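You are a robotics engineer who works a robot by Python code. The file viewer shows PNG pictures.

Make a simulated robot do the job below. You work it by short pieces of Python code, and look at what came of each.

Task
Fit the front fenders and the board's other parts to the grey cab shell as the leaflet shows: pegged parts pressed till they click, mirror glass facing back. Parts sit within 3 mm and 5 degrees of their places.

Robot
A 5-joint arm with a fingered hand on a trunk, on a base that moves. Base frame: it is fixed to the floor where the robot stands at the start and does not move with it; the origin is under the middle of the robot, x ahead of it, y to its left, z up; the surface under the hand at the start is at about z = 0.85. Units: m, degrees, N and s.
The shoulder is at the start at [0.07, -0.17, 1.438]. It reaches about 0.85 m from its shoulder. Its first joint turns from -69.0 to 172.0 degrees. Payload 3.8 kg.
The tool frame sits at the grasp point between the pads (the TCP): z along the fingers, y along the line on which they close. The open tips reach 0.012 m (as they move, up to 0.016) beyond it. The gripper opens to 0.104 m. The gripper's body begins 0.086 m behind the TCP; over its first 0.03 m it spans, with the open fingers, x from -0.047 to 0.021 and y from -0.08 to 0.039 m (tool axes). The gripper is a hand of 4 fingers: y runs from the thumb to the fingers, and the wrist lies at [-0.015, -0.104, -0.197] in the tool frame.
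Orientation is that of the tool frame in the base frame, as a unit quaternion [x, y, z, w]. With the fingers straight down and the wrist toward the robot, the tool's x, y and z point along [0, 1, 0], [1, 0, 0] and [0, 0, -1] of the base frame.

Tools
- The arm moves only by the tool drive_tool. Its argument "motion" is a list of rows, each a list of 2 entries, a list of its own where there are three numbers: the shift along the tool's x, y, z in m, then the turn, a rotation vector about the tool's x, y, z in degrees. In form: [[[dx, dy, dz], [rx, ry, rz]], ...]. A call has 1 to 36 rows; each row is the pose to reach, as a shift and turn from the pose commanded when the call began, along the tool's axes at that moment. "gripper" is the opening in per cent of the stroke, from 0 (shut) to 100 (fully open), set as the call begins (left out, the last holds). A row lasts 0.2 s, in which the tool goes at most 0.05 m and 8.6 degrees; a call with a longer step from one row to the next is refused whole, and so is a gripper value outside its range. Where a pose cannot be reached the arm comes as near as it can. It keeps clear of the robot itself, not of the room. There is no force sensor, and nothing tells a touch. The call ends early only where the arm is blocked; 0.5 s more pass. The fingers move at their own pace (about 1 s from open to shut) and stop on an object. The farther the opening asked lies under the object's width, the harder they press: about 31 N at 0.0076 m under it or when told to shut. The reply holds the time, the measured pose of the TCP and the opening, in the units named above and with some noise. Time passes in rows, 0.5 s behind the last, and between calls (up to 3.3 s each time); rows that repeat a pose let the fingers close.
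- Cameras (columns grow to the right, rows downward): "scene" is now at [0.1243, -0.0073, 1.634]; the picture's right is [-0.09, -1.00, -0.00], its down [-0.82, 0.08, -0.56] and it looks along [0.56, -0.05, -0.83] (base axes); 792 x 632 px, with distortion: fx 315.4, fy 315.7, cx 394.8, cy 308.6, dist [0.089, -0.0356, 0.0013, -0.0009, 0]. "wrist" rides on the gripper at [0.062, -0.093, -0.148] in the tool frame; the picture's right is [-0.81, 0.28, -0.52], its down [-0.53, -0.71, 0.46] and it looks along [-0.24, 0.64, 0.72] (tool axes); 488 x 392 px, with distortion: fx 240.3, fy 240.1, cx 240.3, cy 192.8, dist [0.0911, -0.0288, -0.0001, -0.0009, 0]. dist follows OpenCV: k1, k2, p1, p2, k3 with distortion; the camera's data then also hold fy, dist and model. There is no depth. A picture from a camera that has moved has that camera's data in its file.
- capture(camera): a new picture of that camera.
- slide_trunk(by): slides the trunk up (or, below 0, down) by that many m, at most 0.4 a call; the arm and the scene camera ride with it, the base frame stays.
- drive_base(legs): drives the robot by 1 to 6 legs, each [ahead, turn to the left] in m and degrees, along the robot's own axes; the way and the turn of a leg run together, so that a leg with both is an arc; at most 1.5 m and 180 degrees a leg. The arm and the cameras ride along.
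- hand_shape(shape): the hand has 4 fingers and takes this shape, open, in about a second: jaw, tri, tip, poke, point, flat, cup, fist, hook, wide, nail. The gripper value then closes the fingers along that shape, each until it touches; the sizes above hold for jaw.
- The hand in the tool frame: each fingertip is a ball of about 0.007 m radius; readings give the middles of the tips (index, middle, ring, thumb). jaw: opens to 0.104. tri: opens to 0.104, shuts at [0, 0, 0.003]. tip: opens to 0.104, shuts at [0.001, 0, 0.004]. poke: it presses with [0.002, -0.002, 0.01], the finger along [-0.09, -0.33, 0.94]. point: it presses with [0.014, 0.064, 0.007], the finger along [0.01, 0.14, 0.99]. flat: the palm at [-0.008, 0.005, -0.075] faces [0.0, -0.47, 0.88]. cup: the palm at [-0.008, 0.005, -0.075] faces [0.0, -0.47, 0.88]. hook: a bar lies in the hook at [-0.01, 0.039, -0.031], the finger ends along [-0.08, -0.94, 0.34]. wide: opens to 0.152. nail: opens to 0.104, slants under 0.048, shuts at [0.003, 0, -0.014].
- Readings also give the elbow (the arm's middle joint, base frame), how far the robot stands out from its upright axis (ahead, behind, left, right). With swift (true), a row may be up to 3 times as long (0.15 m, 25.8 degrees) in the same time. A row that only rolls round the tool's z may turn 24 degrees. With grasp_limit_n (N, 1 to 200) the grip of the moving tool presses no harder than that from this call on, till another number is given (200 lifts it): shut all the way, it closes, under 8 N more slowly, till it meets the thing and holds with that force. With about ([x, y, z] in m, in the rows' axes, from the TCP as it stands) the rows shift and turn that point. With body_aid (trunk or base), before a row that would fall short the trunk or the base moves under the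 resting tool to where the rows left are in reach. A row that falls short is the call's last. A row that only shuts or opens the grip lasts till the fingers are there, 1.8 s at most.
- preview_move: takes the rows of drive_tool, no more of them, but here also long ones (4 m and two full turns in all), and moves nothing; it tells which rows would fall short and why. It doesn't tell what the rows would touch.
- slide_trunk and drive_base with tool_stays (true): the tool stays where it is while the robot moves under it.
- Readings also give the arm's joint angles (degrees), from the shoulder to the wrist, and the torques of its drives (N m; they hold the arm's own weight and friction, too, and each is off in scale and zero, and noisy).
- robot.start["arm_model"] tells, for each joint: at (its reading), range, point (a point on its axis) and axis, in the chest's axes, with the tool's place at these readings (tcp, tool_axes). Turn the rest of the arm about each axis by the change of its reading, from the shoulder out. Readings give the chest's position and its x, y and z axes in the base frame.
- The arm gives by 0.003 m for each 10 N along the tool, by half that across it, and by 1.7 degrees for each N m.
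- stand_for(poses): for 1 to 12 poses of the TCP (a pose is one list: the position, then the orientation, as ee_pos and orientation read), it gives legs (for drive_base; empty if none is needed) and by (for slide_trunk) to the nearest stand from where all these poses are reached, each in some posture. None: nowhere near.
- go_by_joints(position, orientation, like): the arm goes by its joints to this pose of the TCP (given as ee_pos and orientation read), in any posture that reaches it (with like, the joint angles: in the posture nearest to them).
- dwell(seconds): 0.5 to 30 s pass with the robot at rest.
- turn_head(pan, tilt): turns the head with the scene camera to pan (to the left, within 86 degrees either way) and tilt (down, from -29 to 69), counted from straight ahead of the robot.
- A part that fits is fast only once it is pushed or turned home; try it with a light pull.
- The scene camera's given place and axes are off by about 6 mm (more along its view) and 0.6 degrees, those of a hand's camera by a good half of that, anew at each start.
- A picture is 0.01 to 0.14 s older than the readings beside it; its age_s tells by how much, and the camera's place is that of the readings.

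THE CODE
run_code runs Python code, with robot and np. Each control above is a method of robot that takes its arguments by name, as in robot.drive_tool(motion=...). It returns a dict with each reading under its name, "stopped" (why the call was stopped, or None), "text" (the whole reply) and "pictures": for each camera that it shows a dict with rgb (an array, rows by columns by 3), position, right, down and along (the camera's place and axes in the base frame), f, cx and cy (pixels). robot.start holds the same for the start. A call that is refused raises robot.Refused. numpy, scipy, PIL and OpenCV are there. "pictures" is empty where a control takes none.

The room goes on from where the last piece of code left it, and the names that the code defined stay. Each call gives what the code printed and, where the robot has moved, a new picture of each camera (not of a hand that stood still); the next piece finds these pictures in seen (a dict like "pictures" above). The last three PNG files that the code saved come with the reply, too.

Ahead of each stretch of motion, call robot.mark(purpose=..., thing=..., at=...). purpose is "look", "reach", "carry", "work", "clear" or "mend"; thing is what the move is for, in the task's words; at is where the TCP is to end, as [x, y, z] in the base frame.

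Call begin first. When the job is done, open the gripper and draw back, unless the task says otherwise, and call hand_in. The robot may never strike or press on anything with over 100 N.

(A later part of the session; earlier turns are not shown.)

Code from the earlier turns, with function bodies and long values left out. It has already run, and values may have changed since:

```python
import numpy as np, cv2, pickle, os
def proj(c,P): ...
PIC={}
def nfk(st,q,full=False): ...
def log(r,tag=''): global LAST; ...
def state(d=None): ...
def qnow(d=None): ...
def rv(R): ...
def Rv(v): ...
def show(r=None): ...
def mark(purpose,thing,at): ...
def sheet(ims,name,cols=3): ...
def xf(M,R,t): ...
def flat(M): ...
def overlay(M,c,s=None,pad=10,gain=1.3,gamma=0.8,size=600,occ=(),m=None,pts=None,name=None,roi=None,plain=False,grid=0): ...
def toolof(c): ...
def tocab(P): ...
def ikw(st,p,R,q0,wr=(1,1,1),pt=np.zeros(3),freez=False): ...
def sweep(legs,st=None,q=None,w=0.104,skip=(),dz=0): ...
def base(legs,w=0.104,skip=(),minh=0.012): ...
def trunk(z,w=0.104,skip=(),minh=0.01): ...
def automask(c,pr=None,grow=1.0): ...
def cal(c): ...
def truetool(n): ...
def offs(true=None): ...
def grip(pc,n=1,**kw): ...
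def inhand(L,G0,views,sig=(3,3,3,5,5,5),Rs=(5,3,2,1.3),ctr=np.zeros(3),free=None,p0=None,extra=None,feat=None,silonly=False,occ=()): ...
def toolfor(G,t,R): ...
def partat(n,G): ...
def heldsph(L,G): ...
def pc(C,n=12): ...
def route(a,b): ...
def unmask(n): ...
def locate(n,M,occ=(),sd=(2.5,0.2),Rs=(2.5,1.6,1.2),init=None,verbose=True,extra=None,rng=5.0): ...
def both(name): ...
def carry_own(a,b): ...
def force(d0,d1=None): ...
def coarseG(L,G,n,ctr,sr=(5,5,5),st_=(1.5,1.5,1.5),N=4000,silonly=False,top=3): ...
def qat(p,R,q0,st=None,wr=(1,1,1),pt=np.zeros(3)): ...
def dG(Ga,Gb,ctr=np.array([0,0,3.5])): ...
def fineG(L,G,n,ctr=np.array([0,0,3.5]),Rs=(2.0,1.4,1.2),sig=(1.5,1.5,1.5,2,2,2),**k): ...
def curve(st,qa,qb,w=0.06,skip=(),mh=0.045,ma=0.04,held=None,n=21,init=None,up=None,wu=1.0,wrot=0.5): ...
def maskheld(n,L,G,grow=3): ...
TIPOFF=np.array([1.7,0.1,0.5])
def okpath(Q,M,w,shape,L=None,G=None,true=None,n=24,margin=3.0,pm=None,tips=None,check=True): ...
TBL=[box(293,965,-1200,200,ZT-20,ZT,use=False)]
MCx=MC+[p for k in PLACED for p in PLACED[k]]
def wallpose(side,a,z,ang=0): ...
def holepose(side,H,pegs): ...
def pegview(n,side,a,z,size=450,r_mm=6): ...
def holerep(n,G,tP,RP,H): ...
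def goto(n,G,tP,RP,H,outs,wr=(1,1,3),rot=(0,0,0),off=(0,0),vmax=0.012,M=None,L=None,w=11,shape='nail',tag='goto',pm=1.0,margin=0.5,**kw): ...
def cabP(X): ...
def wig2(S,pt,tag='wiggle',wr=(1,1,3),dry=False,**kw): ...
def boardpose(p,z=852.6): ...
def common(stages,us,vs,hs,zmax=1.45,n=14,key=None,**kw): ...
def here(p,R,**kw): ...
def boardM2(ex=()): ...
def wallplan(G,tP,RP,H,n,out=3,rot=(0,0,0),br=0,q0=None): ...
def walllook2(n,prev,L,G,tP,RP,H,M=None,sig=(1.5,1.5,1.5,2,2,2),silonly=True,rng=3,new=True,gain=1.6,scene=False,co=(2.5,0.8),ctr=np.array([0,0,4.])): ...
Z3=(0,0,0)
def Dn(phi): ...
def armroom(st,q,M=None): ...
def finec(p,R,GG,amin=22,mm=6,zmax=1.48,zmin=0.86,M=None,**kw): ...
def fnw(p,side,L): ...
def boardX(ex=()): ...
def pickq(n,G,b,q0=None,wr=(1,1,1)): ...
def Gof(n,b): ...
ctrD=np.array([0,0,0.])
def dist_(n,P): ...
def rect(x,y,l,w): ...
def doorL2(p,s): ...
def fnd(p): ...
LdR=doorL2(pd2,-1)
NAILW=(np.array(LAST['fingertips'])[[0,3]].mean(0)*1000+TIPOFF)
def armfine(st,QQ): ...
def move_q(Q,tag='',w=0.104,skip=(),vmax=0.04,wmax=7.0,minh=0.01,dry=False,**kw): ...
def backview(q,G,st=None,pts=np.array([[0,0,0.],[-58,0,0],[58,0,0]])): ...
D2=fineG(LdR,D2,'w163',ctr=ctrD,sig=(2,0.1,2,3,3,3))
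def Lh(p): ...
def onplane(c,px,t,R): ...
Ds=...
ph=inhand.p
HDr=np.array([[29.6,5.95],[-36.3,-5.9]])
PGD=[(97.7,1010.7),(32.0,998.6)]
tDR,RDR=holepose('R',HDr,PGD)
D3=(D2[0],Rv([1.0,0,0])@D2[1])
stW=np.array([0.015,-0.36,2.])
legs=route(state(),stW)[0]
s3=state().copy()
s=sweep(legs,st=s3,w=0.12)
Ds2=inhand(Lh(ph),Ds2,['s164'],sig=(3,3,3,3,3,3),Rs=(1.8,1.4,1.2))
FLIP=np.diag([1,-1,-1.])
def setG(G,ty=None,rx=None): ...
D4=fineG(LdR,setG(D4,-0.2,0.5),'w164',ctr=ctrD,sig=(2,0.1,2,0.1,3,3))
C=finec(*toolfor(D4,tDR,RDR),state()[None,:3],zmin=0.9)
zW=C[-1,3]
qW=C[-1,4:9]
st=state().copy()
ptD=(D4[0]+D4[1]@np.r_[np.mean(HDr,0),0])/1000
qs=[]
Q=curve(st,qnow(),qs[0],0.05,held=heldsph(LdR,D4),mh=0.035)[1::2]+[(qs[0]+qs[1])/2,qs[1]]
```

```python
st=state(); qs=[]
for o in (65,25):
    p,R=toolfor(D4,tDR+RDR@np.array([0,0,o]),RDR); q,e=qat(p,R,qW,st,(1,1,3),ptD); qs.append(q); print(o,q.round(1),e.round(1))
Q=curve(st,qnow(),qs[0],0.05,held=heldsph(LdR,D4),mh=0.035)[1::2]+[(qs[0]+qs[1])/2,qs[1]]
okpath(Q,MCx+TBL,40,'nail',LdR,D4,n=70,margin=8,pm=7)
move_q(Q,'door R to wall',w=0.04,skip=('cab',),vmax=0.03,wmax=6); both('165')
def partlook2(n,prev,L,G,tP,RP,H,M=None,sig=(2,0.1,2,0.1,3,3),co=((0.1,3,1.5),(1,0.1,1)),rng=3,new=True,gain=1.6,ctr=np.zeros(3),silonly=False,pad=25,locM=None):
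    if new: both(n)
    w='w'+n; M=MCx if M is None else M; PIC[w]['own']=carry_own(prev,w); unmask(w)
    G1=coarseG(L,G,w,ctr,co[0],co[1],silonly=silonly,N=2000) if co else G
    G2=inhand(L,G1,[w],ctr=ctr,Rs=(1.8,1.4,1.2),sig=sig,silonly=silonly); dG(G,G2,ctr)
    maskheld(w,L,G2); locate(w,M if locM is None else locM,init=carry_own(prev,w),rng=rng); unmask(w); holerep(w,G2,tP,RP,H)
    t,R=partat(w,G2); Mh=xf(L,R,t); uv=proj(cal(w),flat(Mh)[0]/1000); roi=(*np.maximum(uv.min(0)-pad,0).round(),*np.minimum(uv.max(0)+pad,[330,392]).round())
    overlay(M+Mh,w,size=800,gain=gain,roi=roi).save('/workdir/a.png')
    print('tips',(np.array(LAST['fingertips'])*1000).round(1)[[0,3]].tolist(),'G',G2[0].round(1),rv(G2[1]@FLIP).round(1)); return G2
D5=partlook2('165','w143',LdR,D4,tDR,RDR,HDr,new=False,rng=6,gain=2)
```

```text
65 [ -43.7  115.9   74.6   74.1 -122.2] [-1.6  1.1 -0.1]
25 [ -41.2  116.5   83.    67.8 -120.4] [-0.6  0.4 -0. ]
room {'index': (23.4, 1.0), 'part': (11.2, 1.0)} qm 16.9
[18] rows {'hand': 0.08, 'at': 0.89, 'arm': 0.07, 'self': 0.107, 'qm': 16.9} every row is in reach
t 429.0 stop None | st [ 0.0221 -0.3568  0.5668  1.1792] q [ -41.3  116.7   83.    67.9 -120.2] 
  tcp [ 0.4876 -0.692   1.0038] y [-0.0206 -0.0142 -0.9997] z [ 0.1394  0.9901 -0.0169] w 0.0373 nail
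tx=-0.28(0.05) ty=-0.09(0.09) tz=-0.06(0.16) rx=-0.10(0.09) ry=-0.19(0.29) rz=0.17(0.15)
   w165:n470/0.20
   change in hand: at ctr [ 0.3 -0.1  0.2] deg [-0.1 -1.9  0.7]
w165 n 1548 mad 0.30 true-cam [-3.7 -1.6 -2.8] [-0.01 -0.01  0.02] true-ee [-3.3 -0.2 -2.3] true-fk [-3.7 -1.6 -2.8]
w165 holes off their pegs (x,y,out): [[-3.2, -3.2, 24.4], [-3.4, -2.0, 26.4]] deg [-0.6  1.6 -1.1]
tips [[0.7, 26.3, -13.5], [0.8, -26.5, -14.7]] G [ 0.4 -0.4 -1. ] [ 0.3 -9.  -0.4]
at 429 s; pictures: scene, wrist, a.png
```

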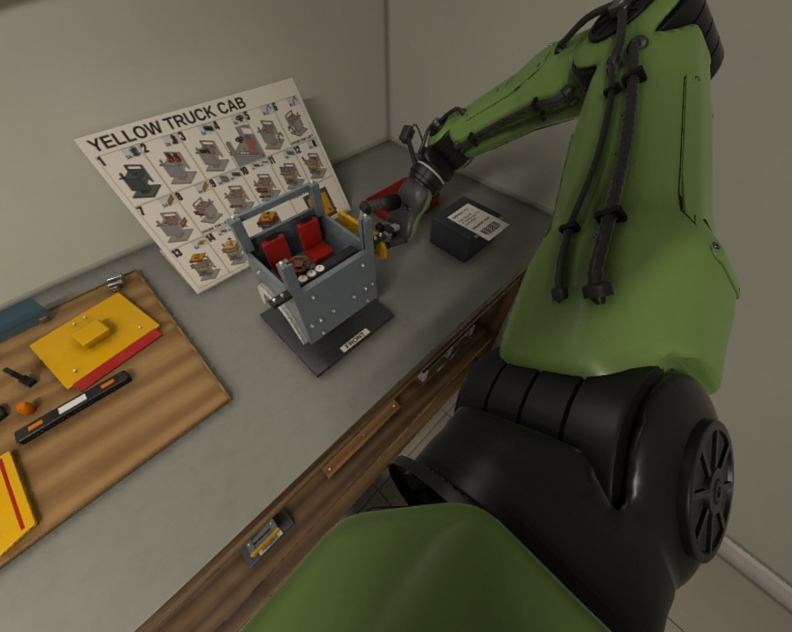

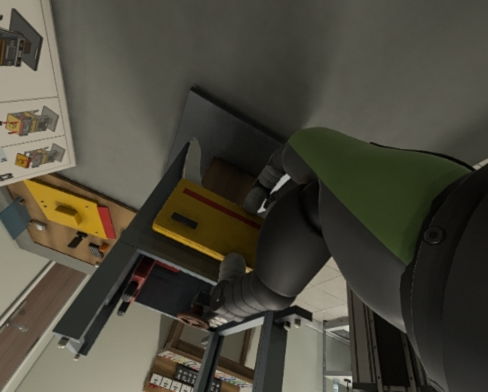

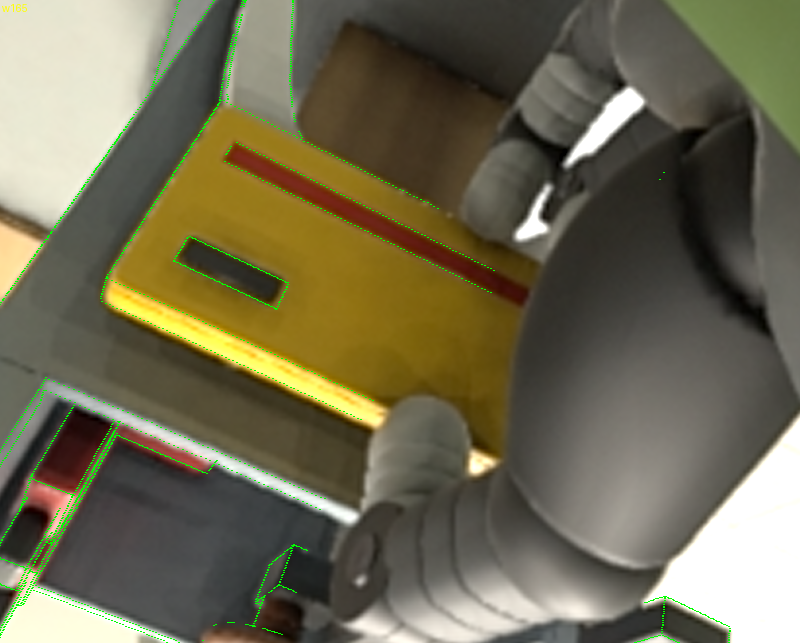

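```python
def twocam(n,L,G,tP,RP,H,M=None,sig=(2,1.0,2,1.0,3,3),ctr=np.zeros(3),grow=-3,silonly=False):
    w,s='w'+n,'s'+n; M=MCx if M is None else M
    maskheld(s,L,G,grow=2); locate(s,M,rng=3,verbose=False); automask(PIC[s],toolof(PIC[w]),grow=grow)
    G2=inhand(L,G,[w,s],ctr=ctr,sig=sig,Rs=(1.8,1.4,1.2),occ=M,silonly=silonly); dG(G,G2,ctr); holerep(w,G2,tP,RP,H)
    ims=[]
    for g in (G,G2):
        t,R=partat(w,g); ims.append(overlay(xf(L,R,t),s,size=700,gain=1.3,occ=M,pad=8))
    sheet(ims,'/workdir/b.png',2); return G2
D5s=twocam('165',LdR,D5,tDR,RDR,HDr)
```

```text
tx=-0.01(0.04) ty=0.39(0.09) tz=0.58(0.13) rx=-1.00(0.17) ry=-0.08(0.18) rz=-0.00(0.11)
   w165:n457/0.19 s165:n77/0.41
   change in hand: at ctr [-0.   0.4  0.6] deg [-1.  -0.1 -0. ]
w165 holes off their pegs (x,y,out): [[-3.1, -3.7, 23.6], [-3.3, -2.3, 25.9]] deg [-1.6  1.7 -1.2]
at 429 s; pictures: b.png
```

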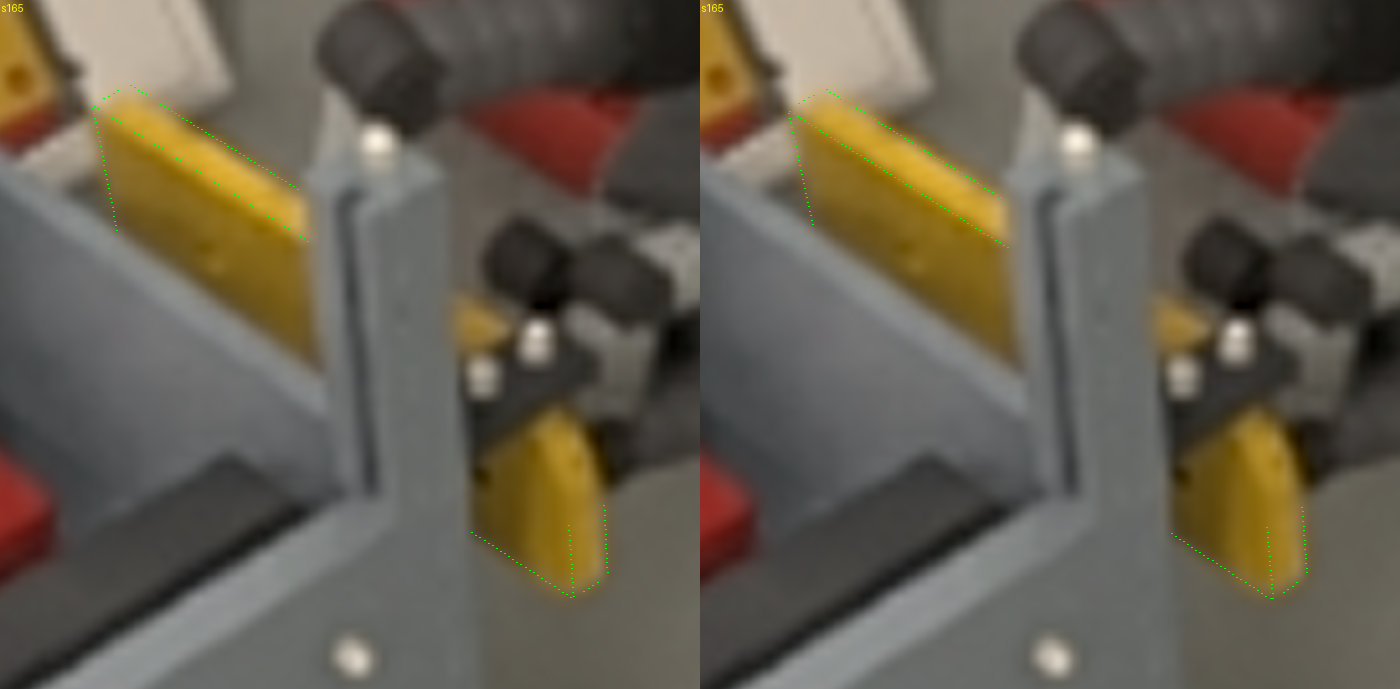

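```python
D5=(0.5*(D5[0]+D5s[0]),Rv([-0.5,0,0])@D5[1])
def wallz(n,G,tP,RP,H,out=4,rot=(0,0,0)):
    c=np.r_[np.mean(H,0),0]; R2=RP@Rv(rot); p,R=toolfor(G,tP+RP@(c+[0,0,out])-R2@c,R2); st,q,dp,dR=offs(truetool(n)); pt=(G[0]+G[1]@c)/1000
    q1=ikw(st,p-dp,dR.T@R,q,(1,1,3),pt); e=G[1].T@rv(R.T@dR@nfk(st,q1)[1])
    x=ikw(st,p-dp,dR.T@R,q1,(1,1,1),pt,freez=True); print('left now',e.round(1),'trunk for square %.4f (now %.4f)'%(x[5]/100,st[3]),x[:5].round(1)); return x[5]/100
zW=wallz('w165',D5,tDR,RDR,HDr)
```

```text
left now [-0.2 -0.2 -0. ] trunk for square 1.1758 (now 1.1792) [ -38.4  115.8   88.2   63.  -118.1]
at 429 s; pictures: none, as the robot has not moved
```

```python
r=goto('w165',D5,tDR,RDR,HDr,[16,8],M=MCx,L=LdR,w=40,margin=-3)
D6=partlook2('166','w165',LdR,D5,tDR,RDR,HDr,gain=2); D6s=twocam('166',LdR,D6,tDR,RDR,HDr,sig=(2,0.3,2,0.3,3,3))
```

```text
left over (part axes) [-0.2 -0.2 -0. ]
room {'index': (5.4, 1.0), 'middle': (16.0, 1.0), 'ring': (17.9, 1.0), 'thumb': (13.4, 1.0), 'part': (5.1, 1.0)} qm 24.7
[3] rows {'hand': 0.114, 'at': 0.0, 'arm': 0.07, 'self': 0.28, 'qm': 24.7} every row is in reach
t 430.0 stop None | st [ 0.022  -0.3569  0.5668  1.1792] q [ -38.8  115.2   87.7   63.  -118.9] 
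  tcp [ 0.4898 -0.6738  1.0073] y [ 0.0058  0.0059 -1.    ] z [0.1718 0.9851 0.0068] w 0.0373 nail
tx=-0.17(0.04) ty=-0.06(0.09) tz=-0.19(0.16) rx=-0.06(0.09) ry=-0.01(0.30) rz=-0.14(0.15)
   w166:n456/0.21
   change in hand: at ctr [-0.  -0.  -0.1] deg [-0.1 -0.6  0.3]
w166 n 1631 mad 0.25 true-cam [-3.5 -1.7 -2.9] [-0.11  0.04  0.05] true-ee [-2.5 -1.7 -3. ] true-fk [-3.5 -1.7 -2.9]
w166 holes off their pegs (x,y,out): [[-0.5, 0.0, 8.2], [-0.4, -0.1, 8.6]] deg [0.1 0.3 0.1]
tips [[0.7, 26.3, -13.5], [0.8, -26.5, -14.7]] G [ 0.4 -0.3 -0.9] [-0.2 -9.6 -0. ]
tx=0.01(0.04) ty=-0.02(0.08) tz=0.01(0.12) rx=-0.13(0.15) ry=0.14(0.22) rz=-0.04(0.13)
   w166:n459/0.21 s166:n78/0.40
   change in hand: at ctr [ 0. -0.  0.] deg [-0.1  0.1 -0. ]
w166 holes off their pegs (x,y,out): [[-0.5, 0.1, 8.3], [-0.4, -0.1, 8.5]] deg [-0.1  0.2  0.1]
at 430 s; pictures: scene, wrist, a.png, b.png
```

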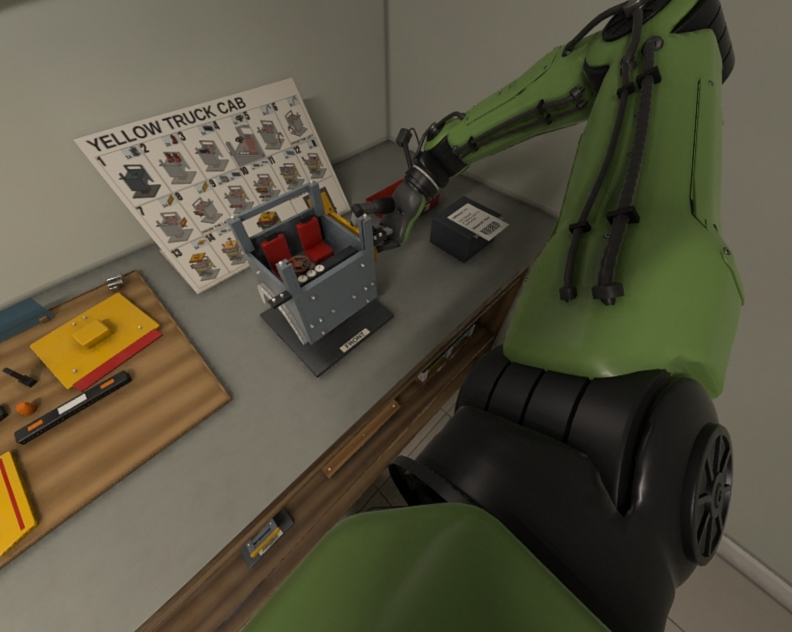

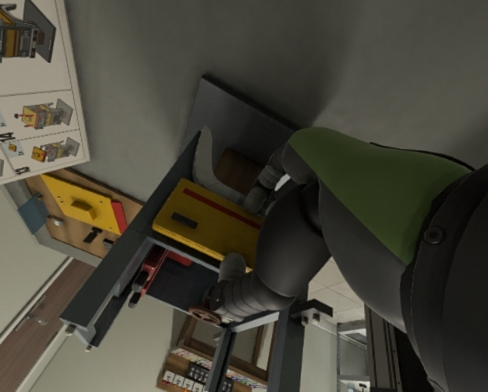

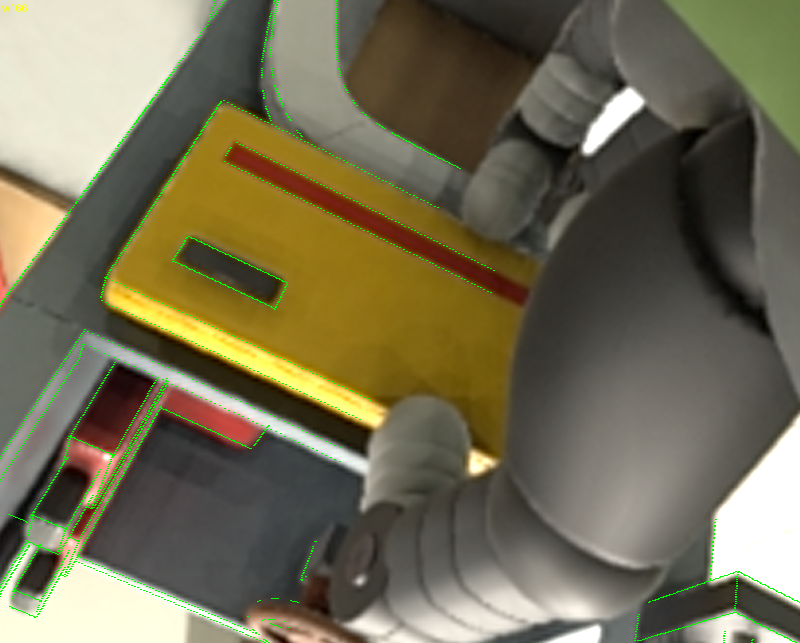

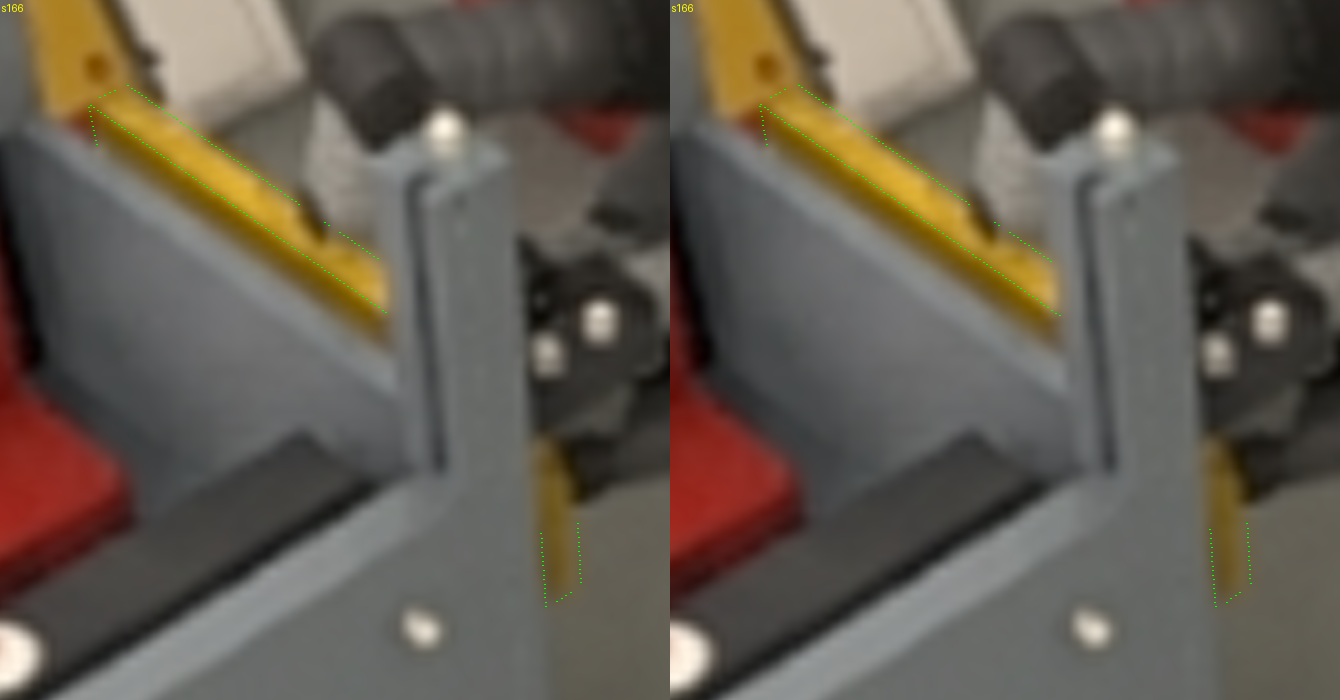

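```python
ims=[pegview(n,'R',a,z,size=380) for n,(a,z) in (('w143',PGD[0]),('w132',PGD[0]),('w133',PGD[0]),('w132',PGD[1]),('w136',PGD[1]),('w139',PGD[1]),('w142',PGD[1]),('w143',PGD[1]))]; sheet(ims,'/workdir/a.png',4)
c=cal('w132'); P=cabP([[97.7,-78,1010.7],[98.7,-78,1010.7],[97.7,-78,1011.7]]); uv=proj(c,P/1000); print(uv[1:]-uv[0])
```

```text
[[-1.3718 -0.4608]
 [-0.3315  1.6899]]
at 430 s; pictures: a.png
```

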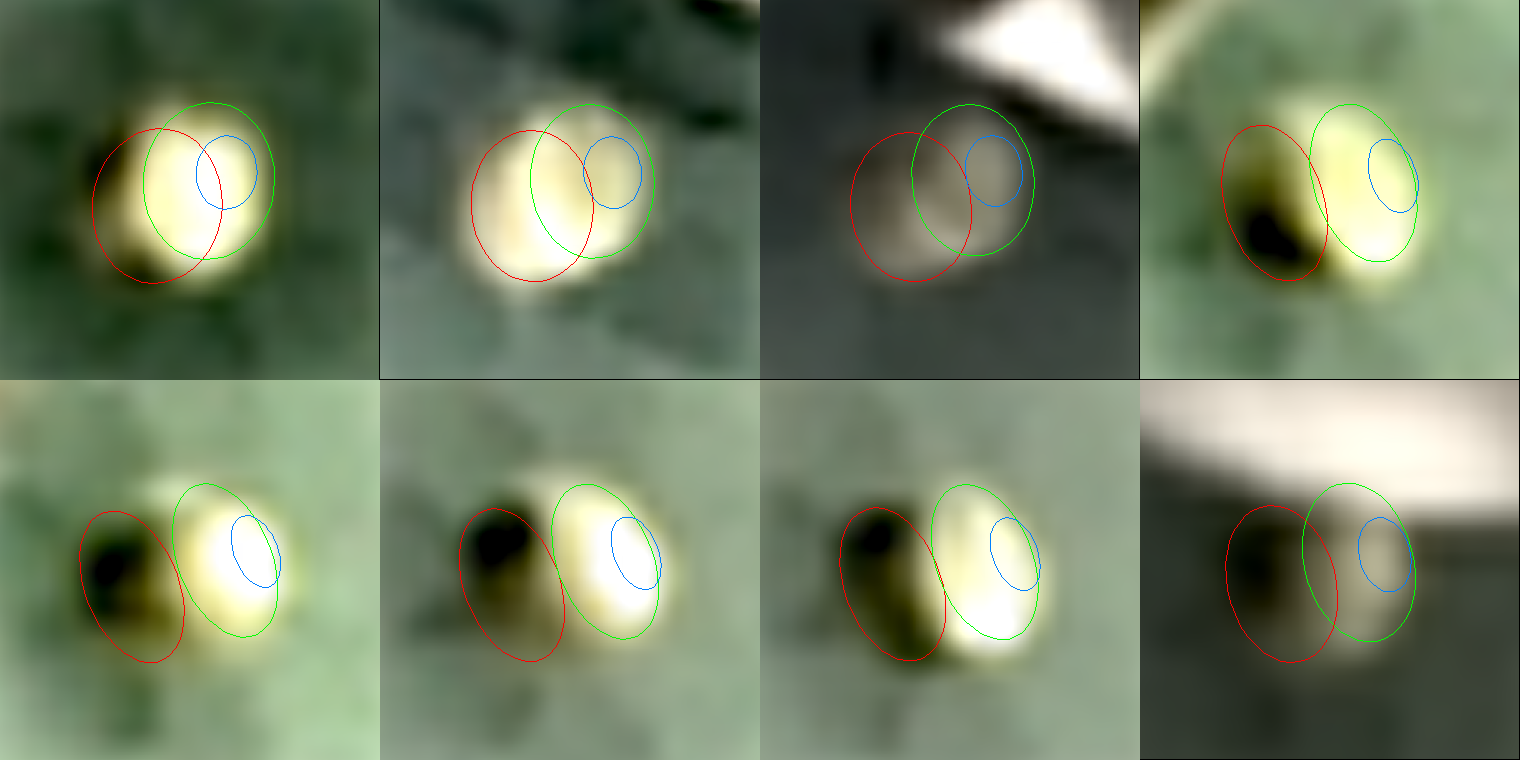

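```python
mark('work','right door',tDR/1000); d0=LAST.copy()
r=goto('w166',D6s,tDR,RDR,HDr,[6.2,4.2,2.2],w=40,vmax=0.0025); print(force(d0))
D7=partlook2('167','w166',LdR,D6s,tDR,RDR,HDr,gain=2,sig=(2,0.1,2,0.5,3,3)); D7s=twocam('167',LdR,D7,tDR,RDR,HDr,sig=(2,0.5,2,1,3,3))
```

```text
left over (part axes) [-0.1 -0.1 -0. ]
[4] rows {'hand': 0.123, 'at': 0.0, 'arm': 0.07, 'self': 0.282, 'qm': 27.2} every row is in reach
t 431.2 stop None | st [ 0.0207 -0.3575  0.5559  1.1791] q [ -38.6  115.8   88.6   62.  -118.3] 
  tcp [ 0.4914 -0.6717  1.0072] y [ 0.  0. -1.] z [0.1704 0.9854 0.    ] w 0.0373 nail
[-0.5  0.7 -2.6]
tx=-0.05(0.04) ty=-0.01(0.09) tz=0.02(0.16) rx=-0.47(0.21) ry=-0.35(0.33) rz=0.02(0.16)
   w167:n464/0.22
   change in hand: at ctr [0.  0.  0.1] deg [-0.5 -0.3  0.2]
w167 n 1661 mad 0.25 true-cam [-2.9 -0.9 -3.2] [-0.02 -0.02  0.04] true-ee [-3.5  1.1 -2.8] true-fk [-2.9 -0.9 -3.2]
w167 holes off their pegs (x,y,out): [[0.2, -0.1, 2.9], [0.1, 0.3, 3.7]] deg [-0.8  0.5 -0.4]
tips [[0.7, 26.3, -13.5], [0.2, -28.0, -15.0]] G [ 0.5 -0.3 -0.7] [-0.8 -9.8  0.2]
tx=0.01(0.04) ty=-0.28(0.08) tz=-0.36(0.11) rx=0.49(0.17) ry=0.23(0.21) rz=-0.03(0.12)
   w167:n469/0.22 s167:n79/0.46
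   change in hand: at ctr [ 0.  -0.3 -0.4] deg [ 0.5  0.2 -0. ]
w167 holes off their pegs (x,y,out): [[0.2, 0.2, 3.5], [0.1, 0.5, 3.9]] deg [-0.3  0.3 -0.3]
at 431 s; pictures: scene, wrist, a.png, b.png
```

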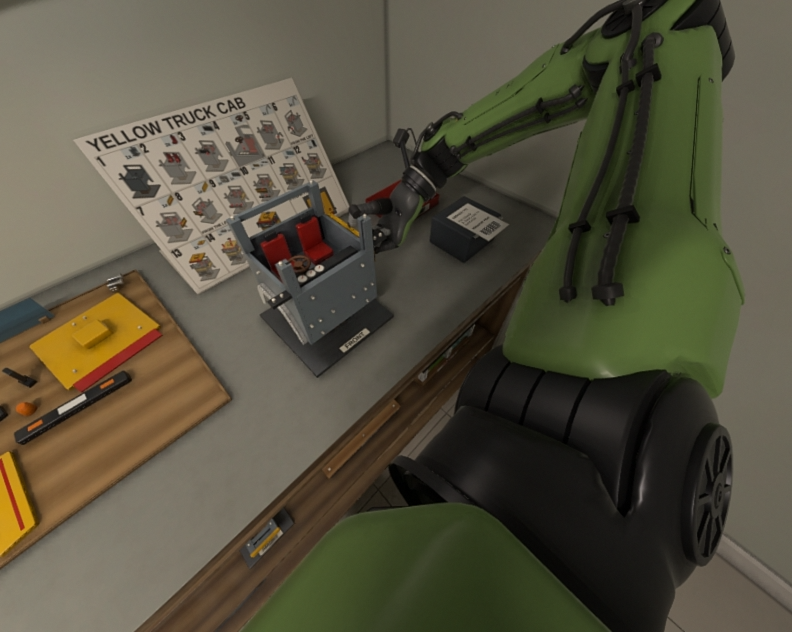

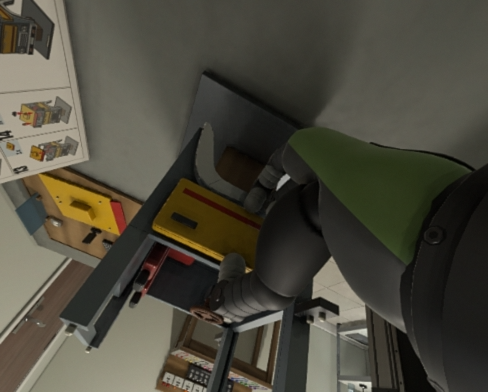

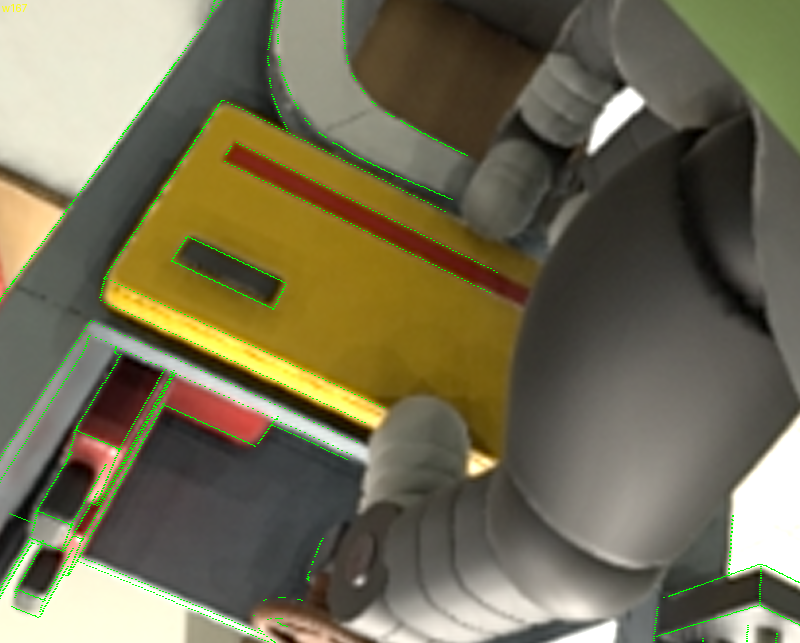

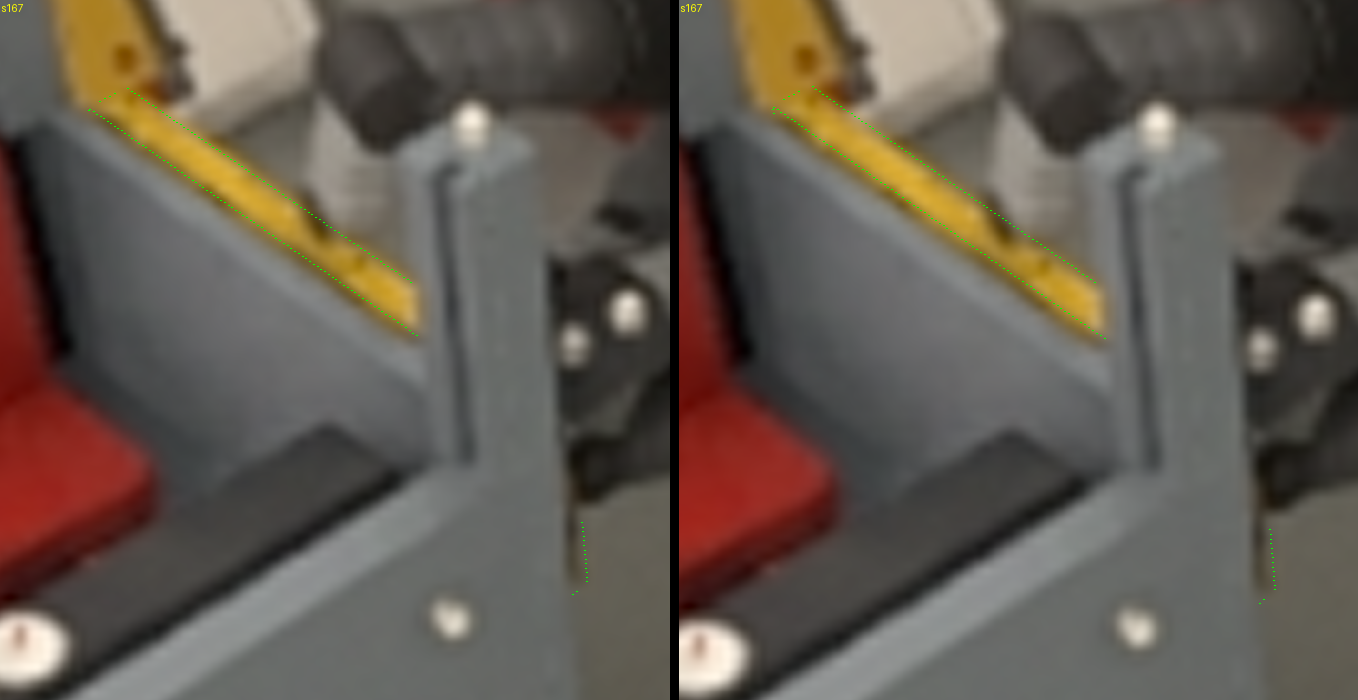

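```python
nR=RDR[:,2]; ptD=(D7s[0]+D7s[1]@np.r_[np.mean(HDr,0),0])/1000
r=wig2([(-nR*2,Z3),(-nR*4,Z3)],ptD); print(force(d0))
D8=partlook2('168','w167',LdR,D7s,tDR,RDR,HDr,gain=2,sig=(2,0.1,2,1.5,3,3),co=((2,3,1.5),(1,0.1,1))); D8s=twocam('168',LdR,D8,tDR,RDR,HDr,sig=(2,0.5,2,1,3,3))
```

```text
planned turn [-0.04  0.01 -0.03] shift [0. 4. 0.]
wiggle went [-0.7 -0.2 -1.2] [-0.17  0.19 -0.16] w 0.0378 None
[ 4.6  8.7 -2.1]
tx=-0.18(0.04) ty=-0.02(0.09) tz=-0.16(0.16) rx=-1.53(0.23) ry=-0.75(0.33) rz=0.24(0.16)
   w168:n463/0.20
   change in hand: at ctr [-0.1 -0.  -0.3] deg [-1.7 -0.9 -0.2]
w168 n 1634 mad 0.23 true-cam [-2.1  0.2 -2.2] [0.01 0.01 0.13] true-ee [-2.9 -0.8 -3.4] true-fk [-2.1  0.2 -2.2]
w168 holes off their pegs (x,y,out): [[0.2, -0.2, 2.2], [0.1, 0.4, 3.9]] deg [-2.2  1.1 -0.5]
tips [[1.4, 26.7, -15.3], [1.3, -27.5, -14.7]] G [ 0.4 -0.6 -1.3] [ -2.  -10.4   0. ]
tx=0.00(0.04) ty=-0.03(0.08) tz=-0.04(0.12) rx=0.01(0.18) ry=-0.07(0.23) rz=0.04(0.12)
   w168:n470/0.19 s168:n69/0.48
   change in hand: at ctr [ 0. -0. -0.] deg [ 0.  -0.1  0. ]
w168 holes off their pegs (x,y,out): [[0.2, -0.2, 2.2], [0.1, 0.4, 4.0]] deg [-2.2  1.1 -0.5]
at 432 s; pictures: scene, wrist, a.png, b.png
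```

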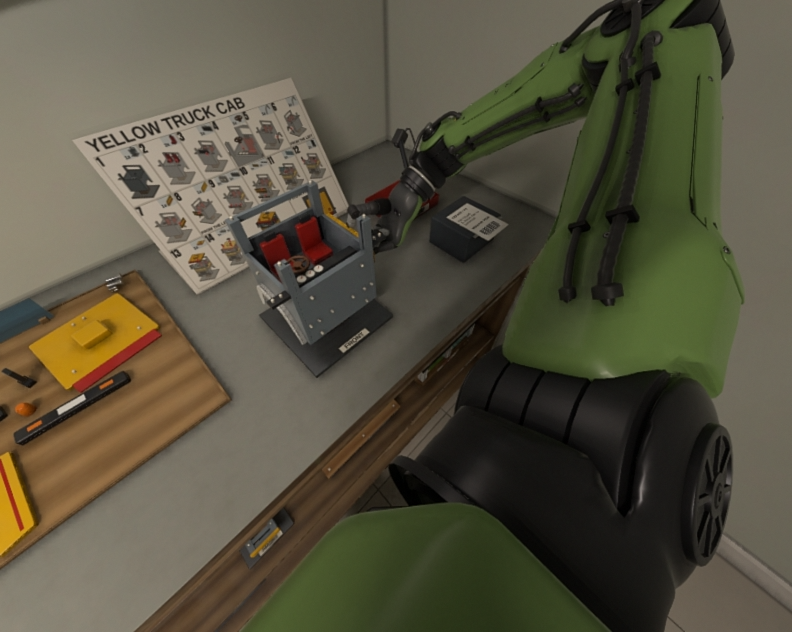

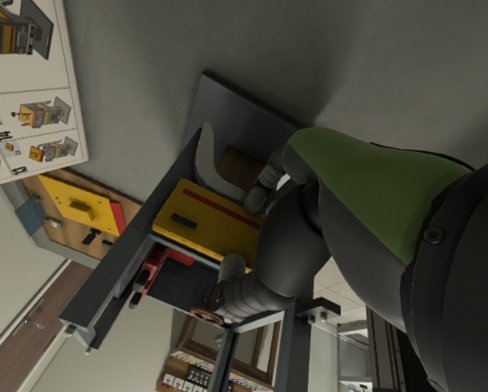

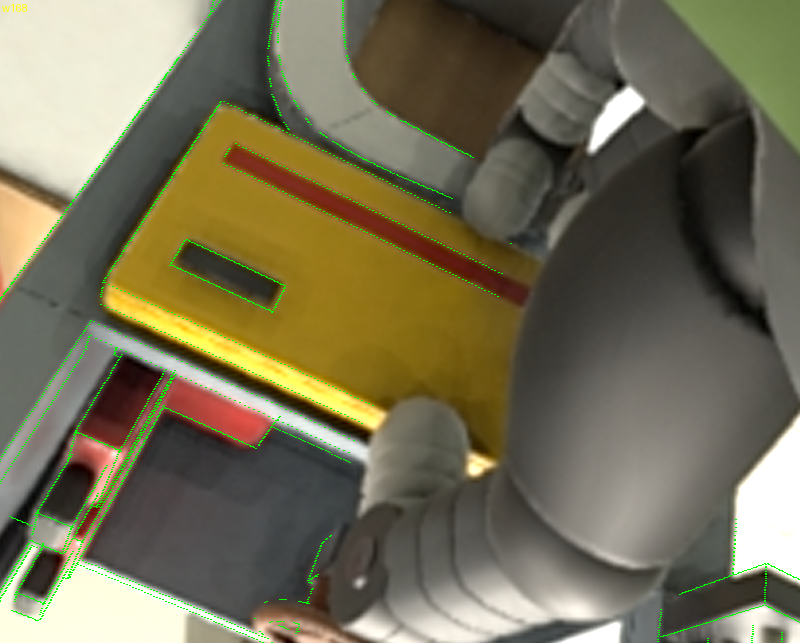

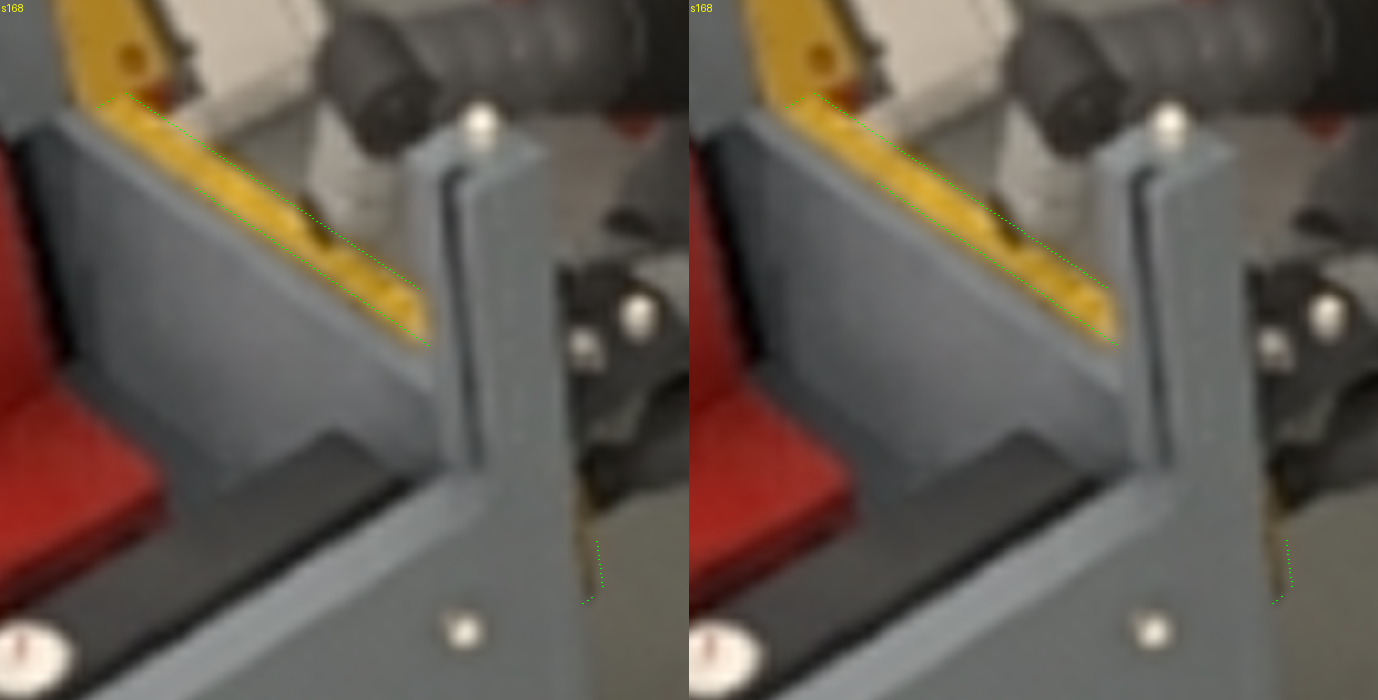

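```python
st=state(); q=qnow(); p0,R0=nfk(st,q); pt=NAILW/1000
for du in (-10,-20,-26):
  for wr in ((1,1,1),(5,0.3,5),(2,0.5,3)):
    q1=ikw(st,p0+np.array([du,0,0])/1000,R0,q,wr,pt); print(du,wr,q1.round(0),rv(R0.T@nfk(st,q1)[1]).round(1))
print(rv(D8s[1]@FLIP))
```

```text
-10 (1, 1, 1) [ -39.  115.   89.   64. -119.] [ 2.  -1.6  0.7]
-10 (5, 0.3, 5) [ -40.  117.   87.   66. -121.] [ 0.  -4.6  0. ]
-10 (2, 0.5, 3) [ -40.  117.   88.   65. -121.] [ 0.4 -4.1  0.1]
-20 (1, 1, 1) [ -39.  114.   88.   67. -120.] [ 4.  -3.1  1.4]
-20 (5, 0.3, 5) [ -42.  119.   86.   70. -125.] [ 0.1 -9.6  0. ]
-20 (2, 0.5, 3) [ -41.  118.   86.   69. -124.] [ 0.8 -8.3  0.1]
-26 (1, 1, 1) [ -39.  113.   88.   68. -121.] [ 5.2 -4.1  1.8]
-26 (5, 0.3, 5) [ -43.  120.   84.   72. -128.] [  0.1 -12.7   0. ]
-26 (2, 0.5, 3) [ -42.  118.   85.   71. -126.] [  1.1 -10.8   0.2]
[ -2.0156 -10.5187   0.0689]
at 432 s; pictures: none, as the robot has not moved
```

```python
r=wig2([(nR*0,Z3),(nR*0,Z3),(nR*2,Z3),(nR*4,Z3)],ptD,gripper=42.5,grasp_limit_n=200); print(force(d0))
D9=partlook2('169','w168',LdR,D8s,tDR,RDR,HDr,gain=2,sig=(2,2,2,3,3,3),co=((4,3,1.5),(1,1,1))); D9s=twocam('169',LdR,D9,tDR,RDR,HDr,sig=(2,2,2,2,3,3))
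```

```text
planned turn [ 0.03 -0.    0.03] shift [-0. -4. -0.]
wiggle went [1.7 0.3 0.9] [-0.08 -0.1   0.11] w 0.0437 None
[-1.3  1.9 -3.3]
tx=-0.50(0.05) ty=0.66(0.25) tz=1.25(0.37) rx=-1.02(0.30) ry=-0.24(0.35) rz=-0.01(0.19)
   w169:n479/0.24
   change in hand: at ctr [-1.8  0.3  1.7] deg [ 1.9 -0.3  0.4]
w169 n 1579 mad 0.23 true-cam [-2.5 -1.2 -3. ] [-0.06  0.05  0.02] true-ee [-3.7 -1.2 -3. ] true-fk [-2.5 -1.2 -3. ]
w169 holes off their pegs (x,y,out): [[-0.1, -0.3, 1.4], [-0.2, 0.3, 3.2]] deg [-0.3  1.5 -0.5]
tips [[1.4, 28.4, -14.8], [0.5, -30.3, -14.0]] G [-1.4 -0.3  0.3] [ -0.1 -10.8   0.3]
tx=-0.00(0.04) ty=0.08(0.08) tz=0.10(0.13) rx=-0.06(0.17) ry=0.02(0.24) rz=-0.04(0.13)
   w169:n467/0.23 s169:n60/0.42
   change in hand: at ctr [-0.   0.1  0.1] deg [-0.1  0.  -0. ]
w169 holes off their pegs (x,y,out): [[-0.1, -0.3, 1.3], [-0.1, 0.2, 3.1]] deg [-0.4  1.4 -0.5]
at 433 s; pictures: scene, wrist, a.png, b.png
```

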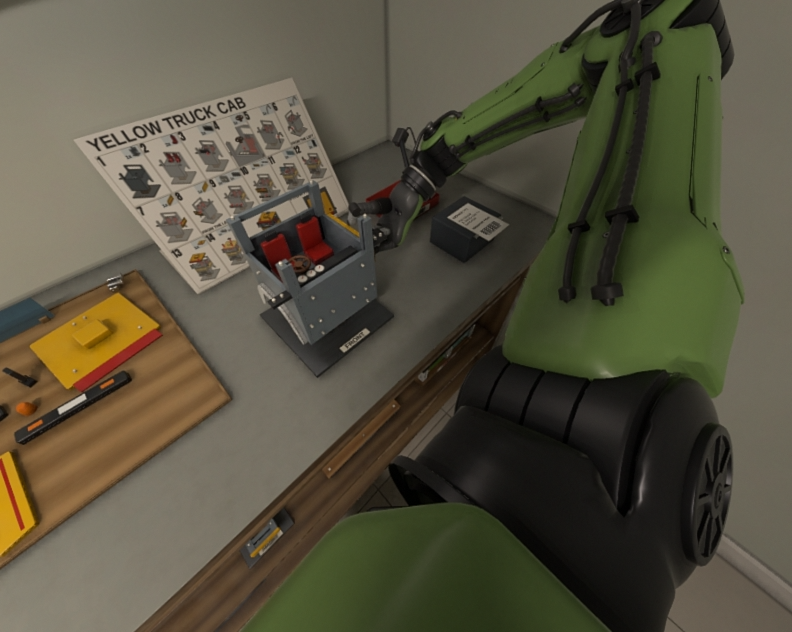

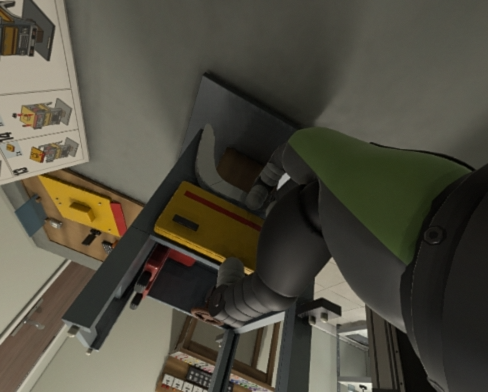

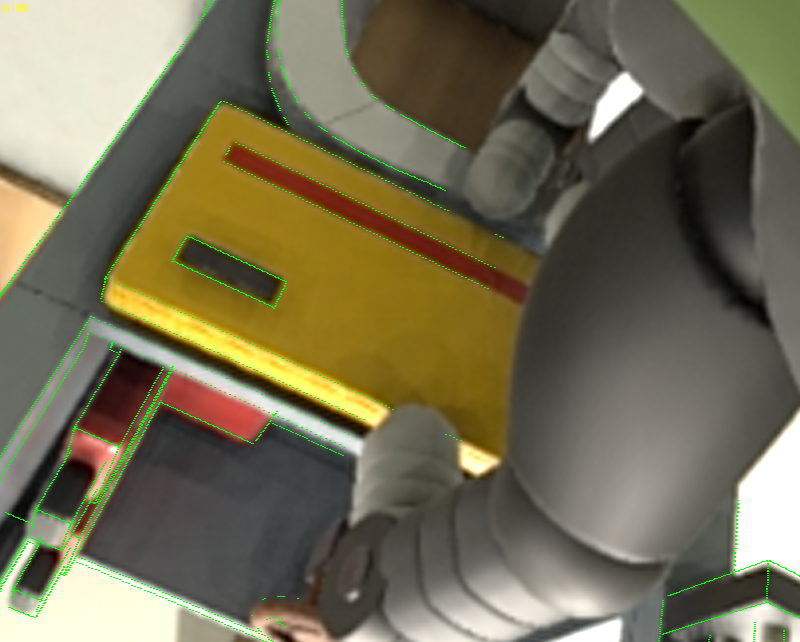

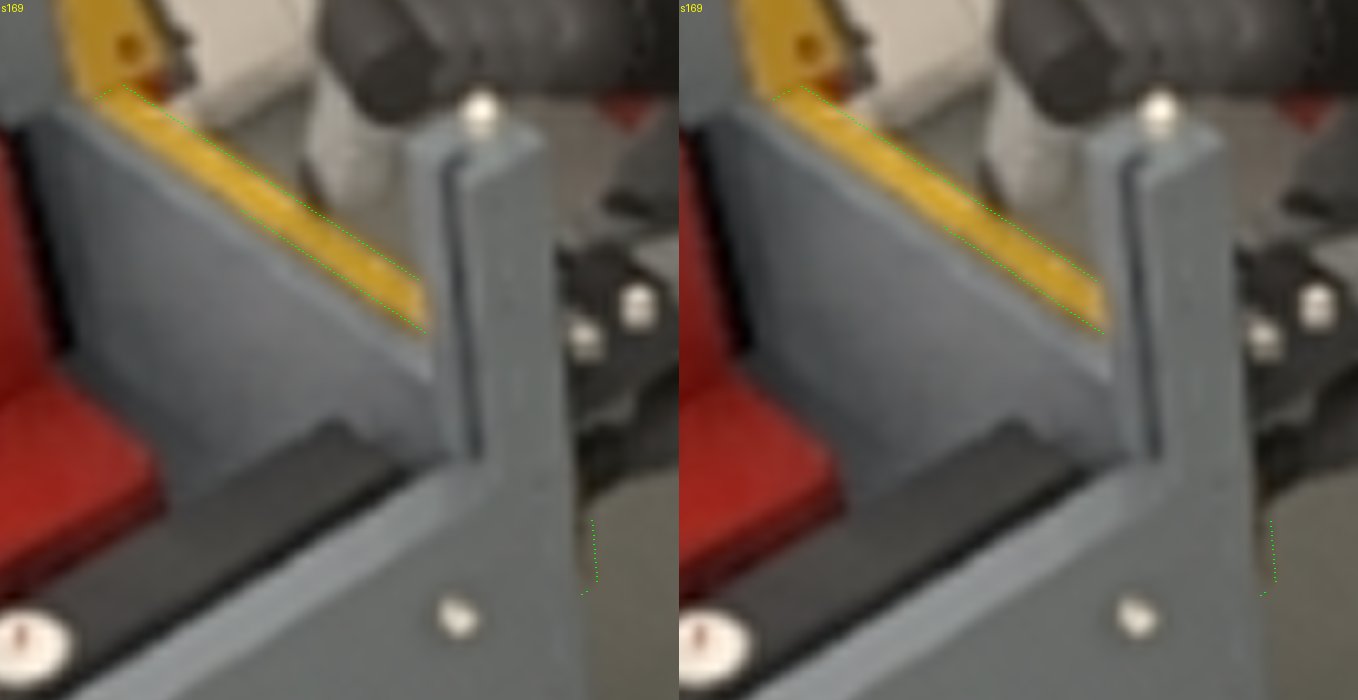

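```python
pt=NAILW/1000; xR=RDR[:,0]
r=wig2([(nR*0.7-xR*7,Z3),(nR*0.7-xR*17,Z3),(nR*0.3-xR*28,Z3)],pt,wr=(5,0.3,5)); print(force(d0))
both('170'); PIC['w170']['own']=carry_own('w169','w170'); MD=xf(LdR,RDR,tDR+nR*1.8); locate('w170',MCx+MD,init=PIC['w170']['own'],rng=3)
pt_,Rt_=truetool('w170'); tp=pt_*1000+(np.array(LAST['fingertips'])*1000+TIPOFF)@Rt_.T; print('tips in door frame',((tp-tDR)@RDR).round(1).tolist(), rv(RDR.T@Rt_@FLIP).round(1))
```

```text
planned turn [ 0.1   0.09 13.88] shift [-28.    0.   -0.1]
wiggle went [-29.2   1.1  -0.5] [ 0.56  0.02 13.82] w 0.0435 None
[-1.2 -2.  -0.4]
w170 n 2531 mad 0.27 true-cam [-2.7 -1.7 -2.8] [-0.04 -0.03  0.05] true-ee [-2.1 -0.6 -1.9] true-fk [-2.7 -1.7 -2.8]
tips in door frame [[-27.4, -29.0, 16.9], [-33.8, 3.6, 53.4], [-50.0, 4.7, 62.9], [-28.1, 29.7, 16.4]] [ 0.3  4.5 -0.2]
at 435 s; pictures: scene, wrist
```

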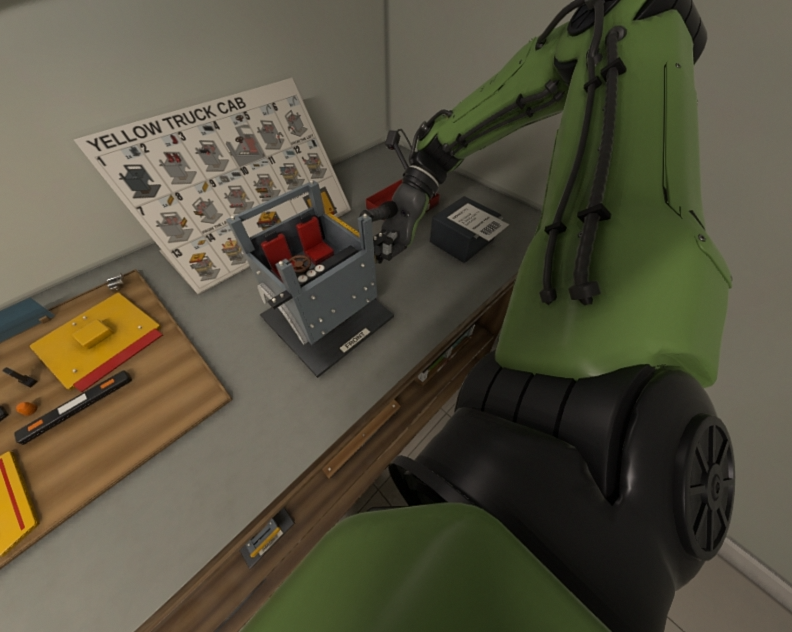

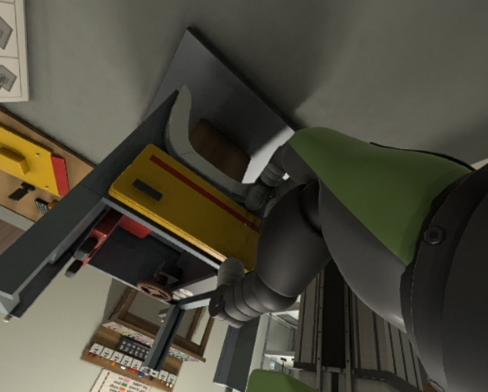

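```python
r=wig2([(-nR*0.7,Z3)],pt); r=grip(0,1,grasp_limit_n=12); d0=LAST.copy()
r=wig2([(-nR*2,Z3),(-nR*4.5,Z3),(-nR*7,Z3)],pt); print(force(d0))
D10=Gof('w170',(tDR+nR*0.5,RDR)); D10=(D10[0]+np.array([0,0,-2.5]),D10[1])
D10=partlook2('171','w170',LdR,D10,tDR,RDR,HDr,gain=2,sig=(2,0.2,2,1.5,3,3),co=((2,3,1.5),(1,0.2,1.5))); D10s=twocam('171',LdR,D10,tDR,RDR,HDr,sig=(2,1,2,2,3,3))
```

```text
planned turn [-0.01 -0.   -0.  ] shift [0.  0.7 0. ]
wiggle went [0.1 0.9 1. ] [ 0.06 -0.07  0.  ] w 0.0435 None
grip None 0.0387 [[0.0013, 0.0264, -0.0136], [-0.0078, -0.0044, -0.0524], [-0.025, -0.007, -0.0601], [0.002, -0.0276, -0.0136]]
planned turn [-0.09 -0.01 -0.05] shift [0.1 7.  0. ]
wiggle went [-0.8  1.5  1.3] [-0.1  -0.11 -0.03] w 0.039 None
[ 3.6 11.5 -3.7]
tx=-0.17(0.05) ty=0.05(0.14) tz=0.35(0.21) rx=-1.36(0.19) ry=-0.38(0.21) rz=0.52(0.13)
   w171:n692/0.17
   change in hand: at ctr [-0.7  0.   1.1] deg [-1.4 -0.3  0.7]
w171 n 1928 mad 0.25 true-cam [-1.9 -1.3 -3.6] [0.02 0.03 0.07] true-ee [-2.6 -0.4 -3.5] true-fk [-1.9 -1.3 -3.6]
w171 holes off their pegs (x,y,out): [[-0.2, -0.2, -0.5], [-0.3, 0.3, -0.0]] deg [-1.5  0.1 -0.5]
tips [[2.3, 26.4, -14.1], [2.4, -28.1, -15.0]] G [30.8 -0.2 -1.2] [-1.7  4.1  0.4]
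tx=-0.02(0.04) ty=-0.09(0.13) tz=-0.07(0.18) rx=0.09(0.12) ry=0.14(0.19) rz=-0.09(0.13)
   w171:n580/0.19 s171:n38/0.12
   change in hand: at ctr [-0.  -0.1 -0.1] deg [ 0.1  0.1 -0.1]
w171 holes off their pegs (x,y,out): [[-0.2, -0.0, -0.2], [-0.3, 0.4, 0.0]] deg [-1.4 -0.  -0.4]
at 438 s; pictures: scene, wrist, a.png, b.png
```

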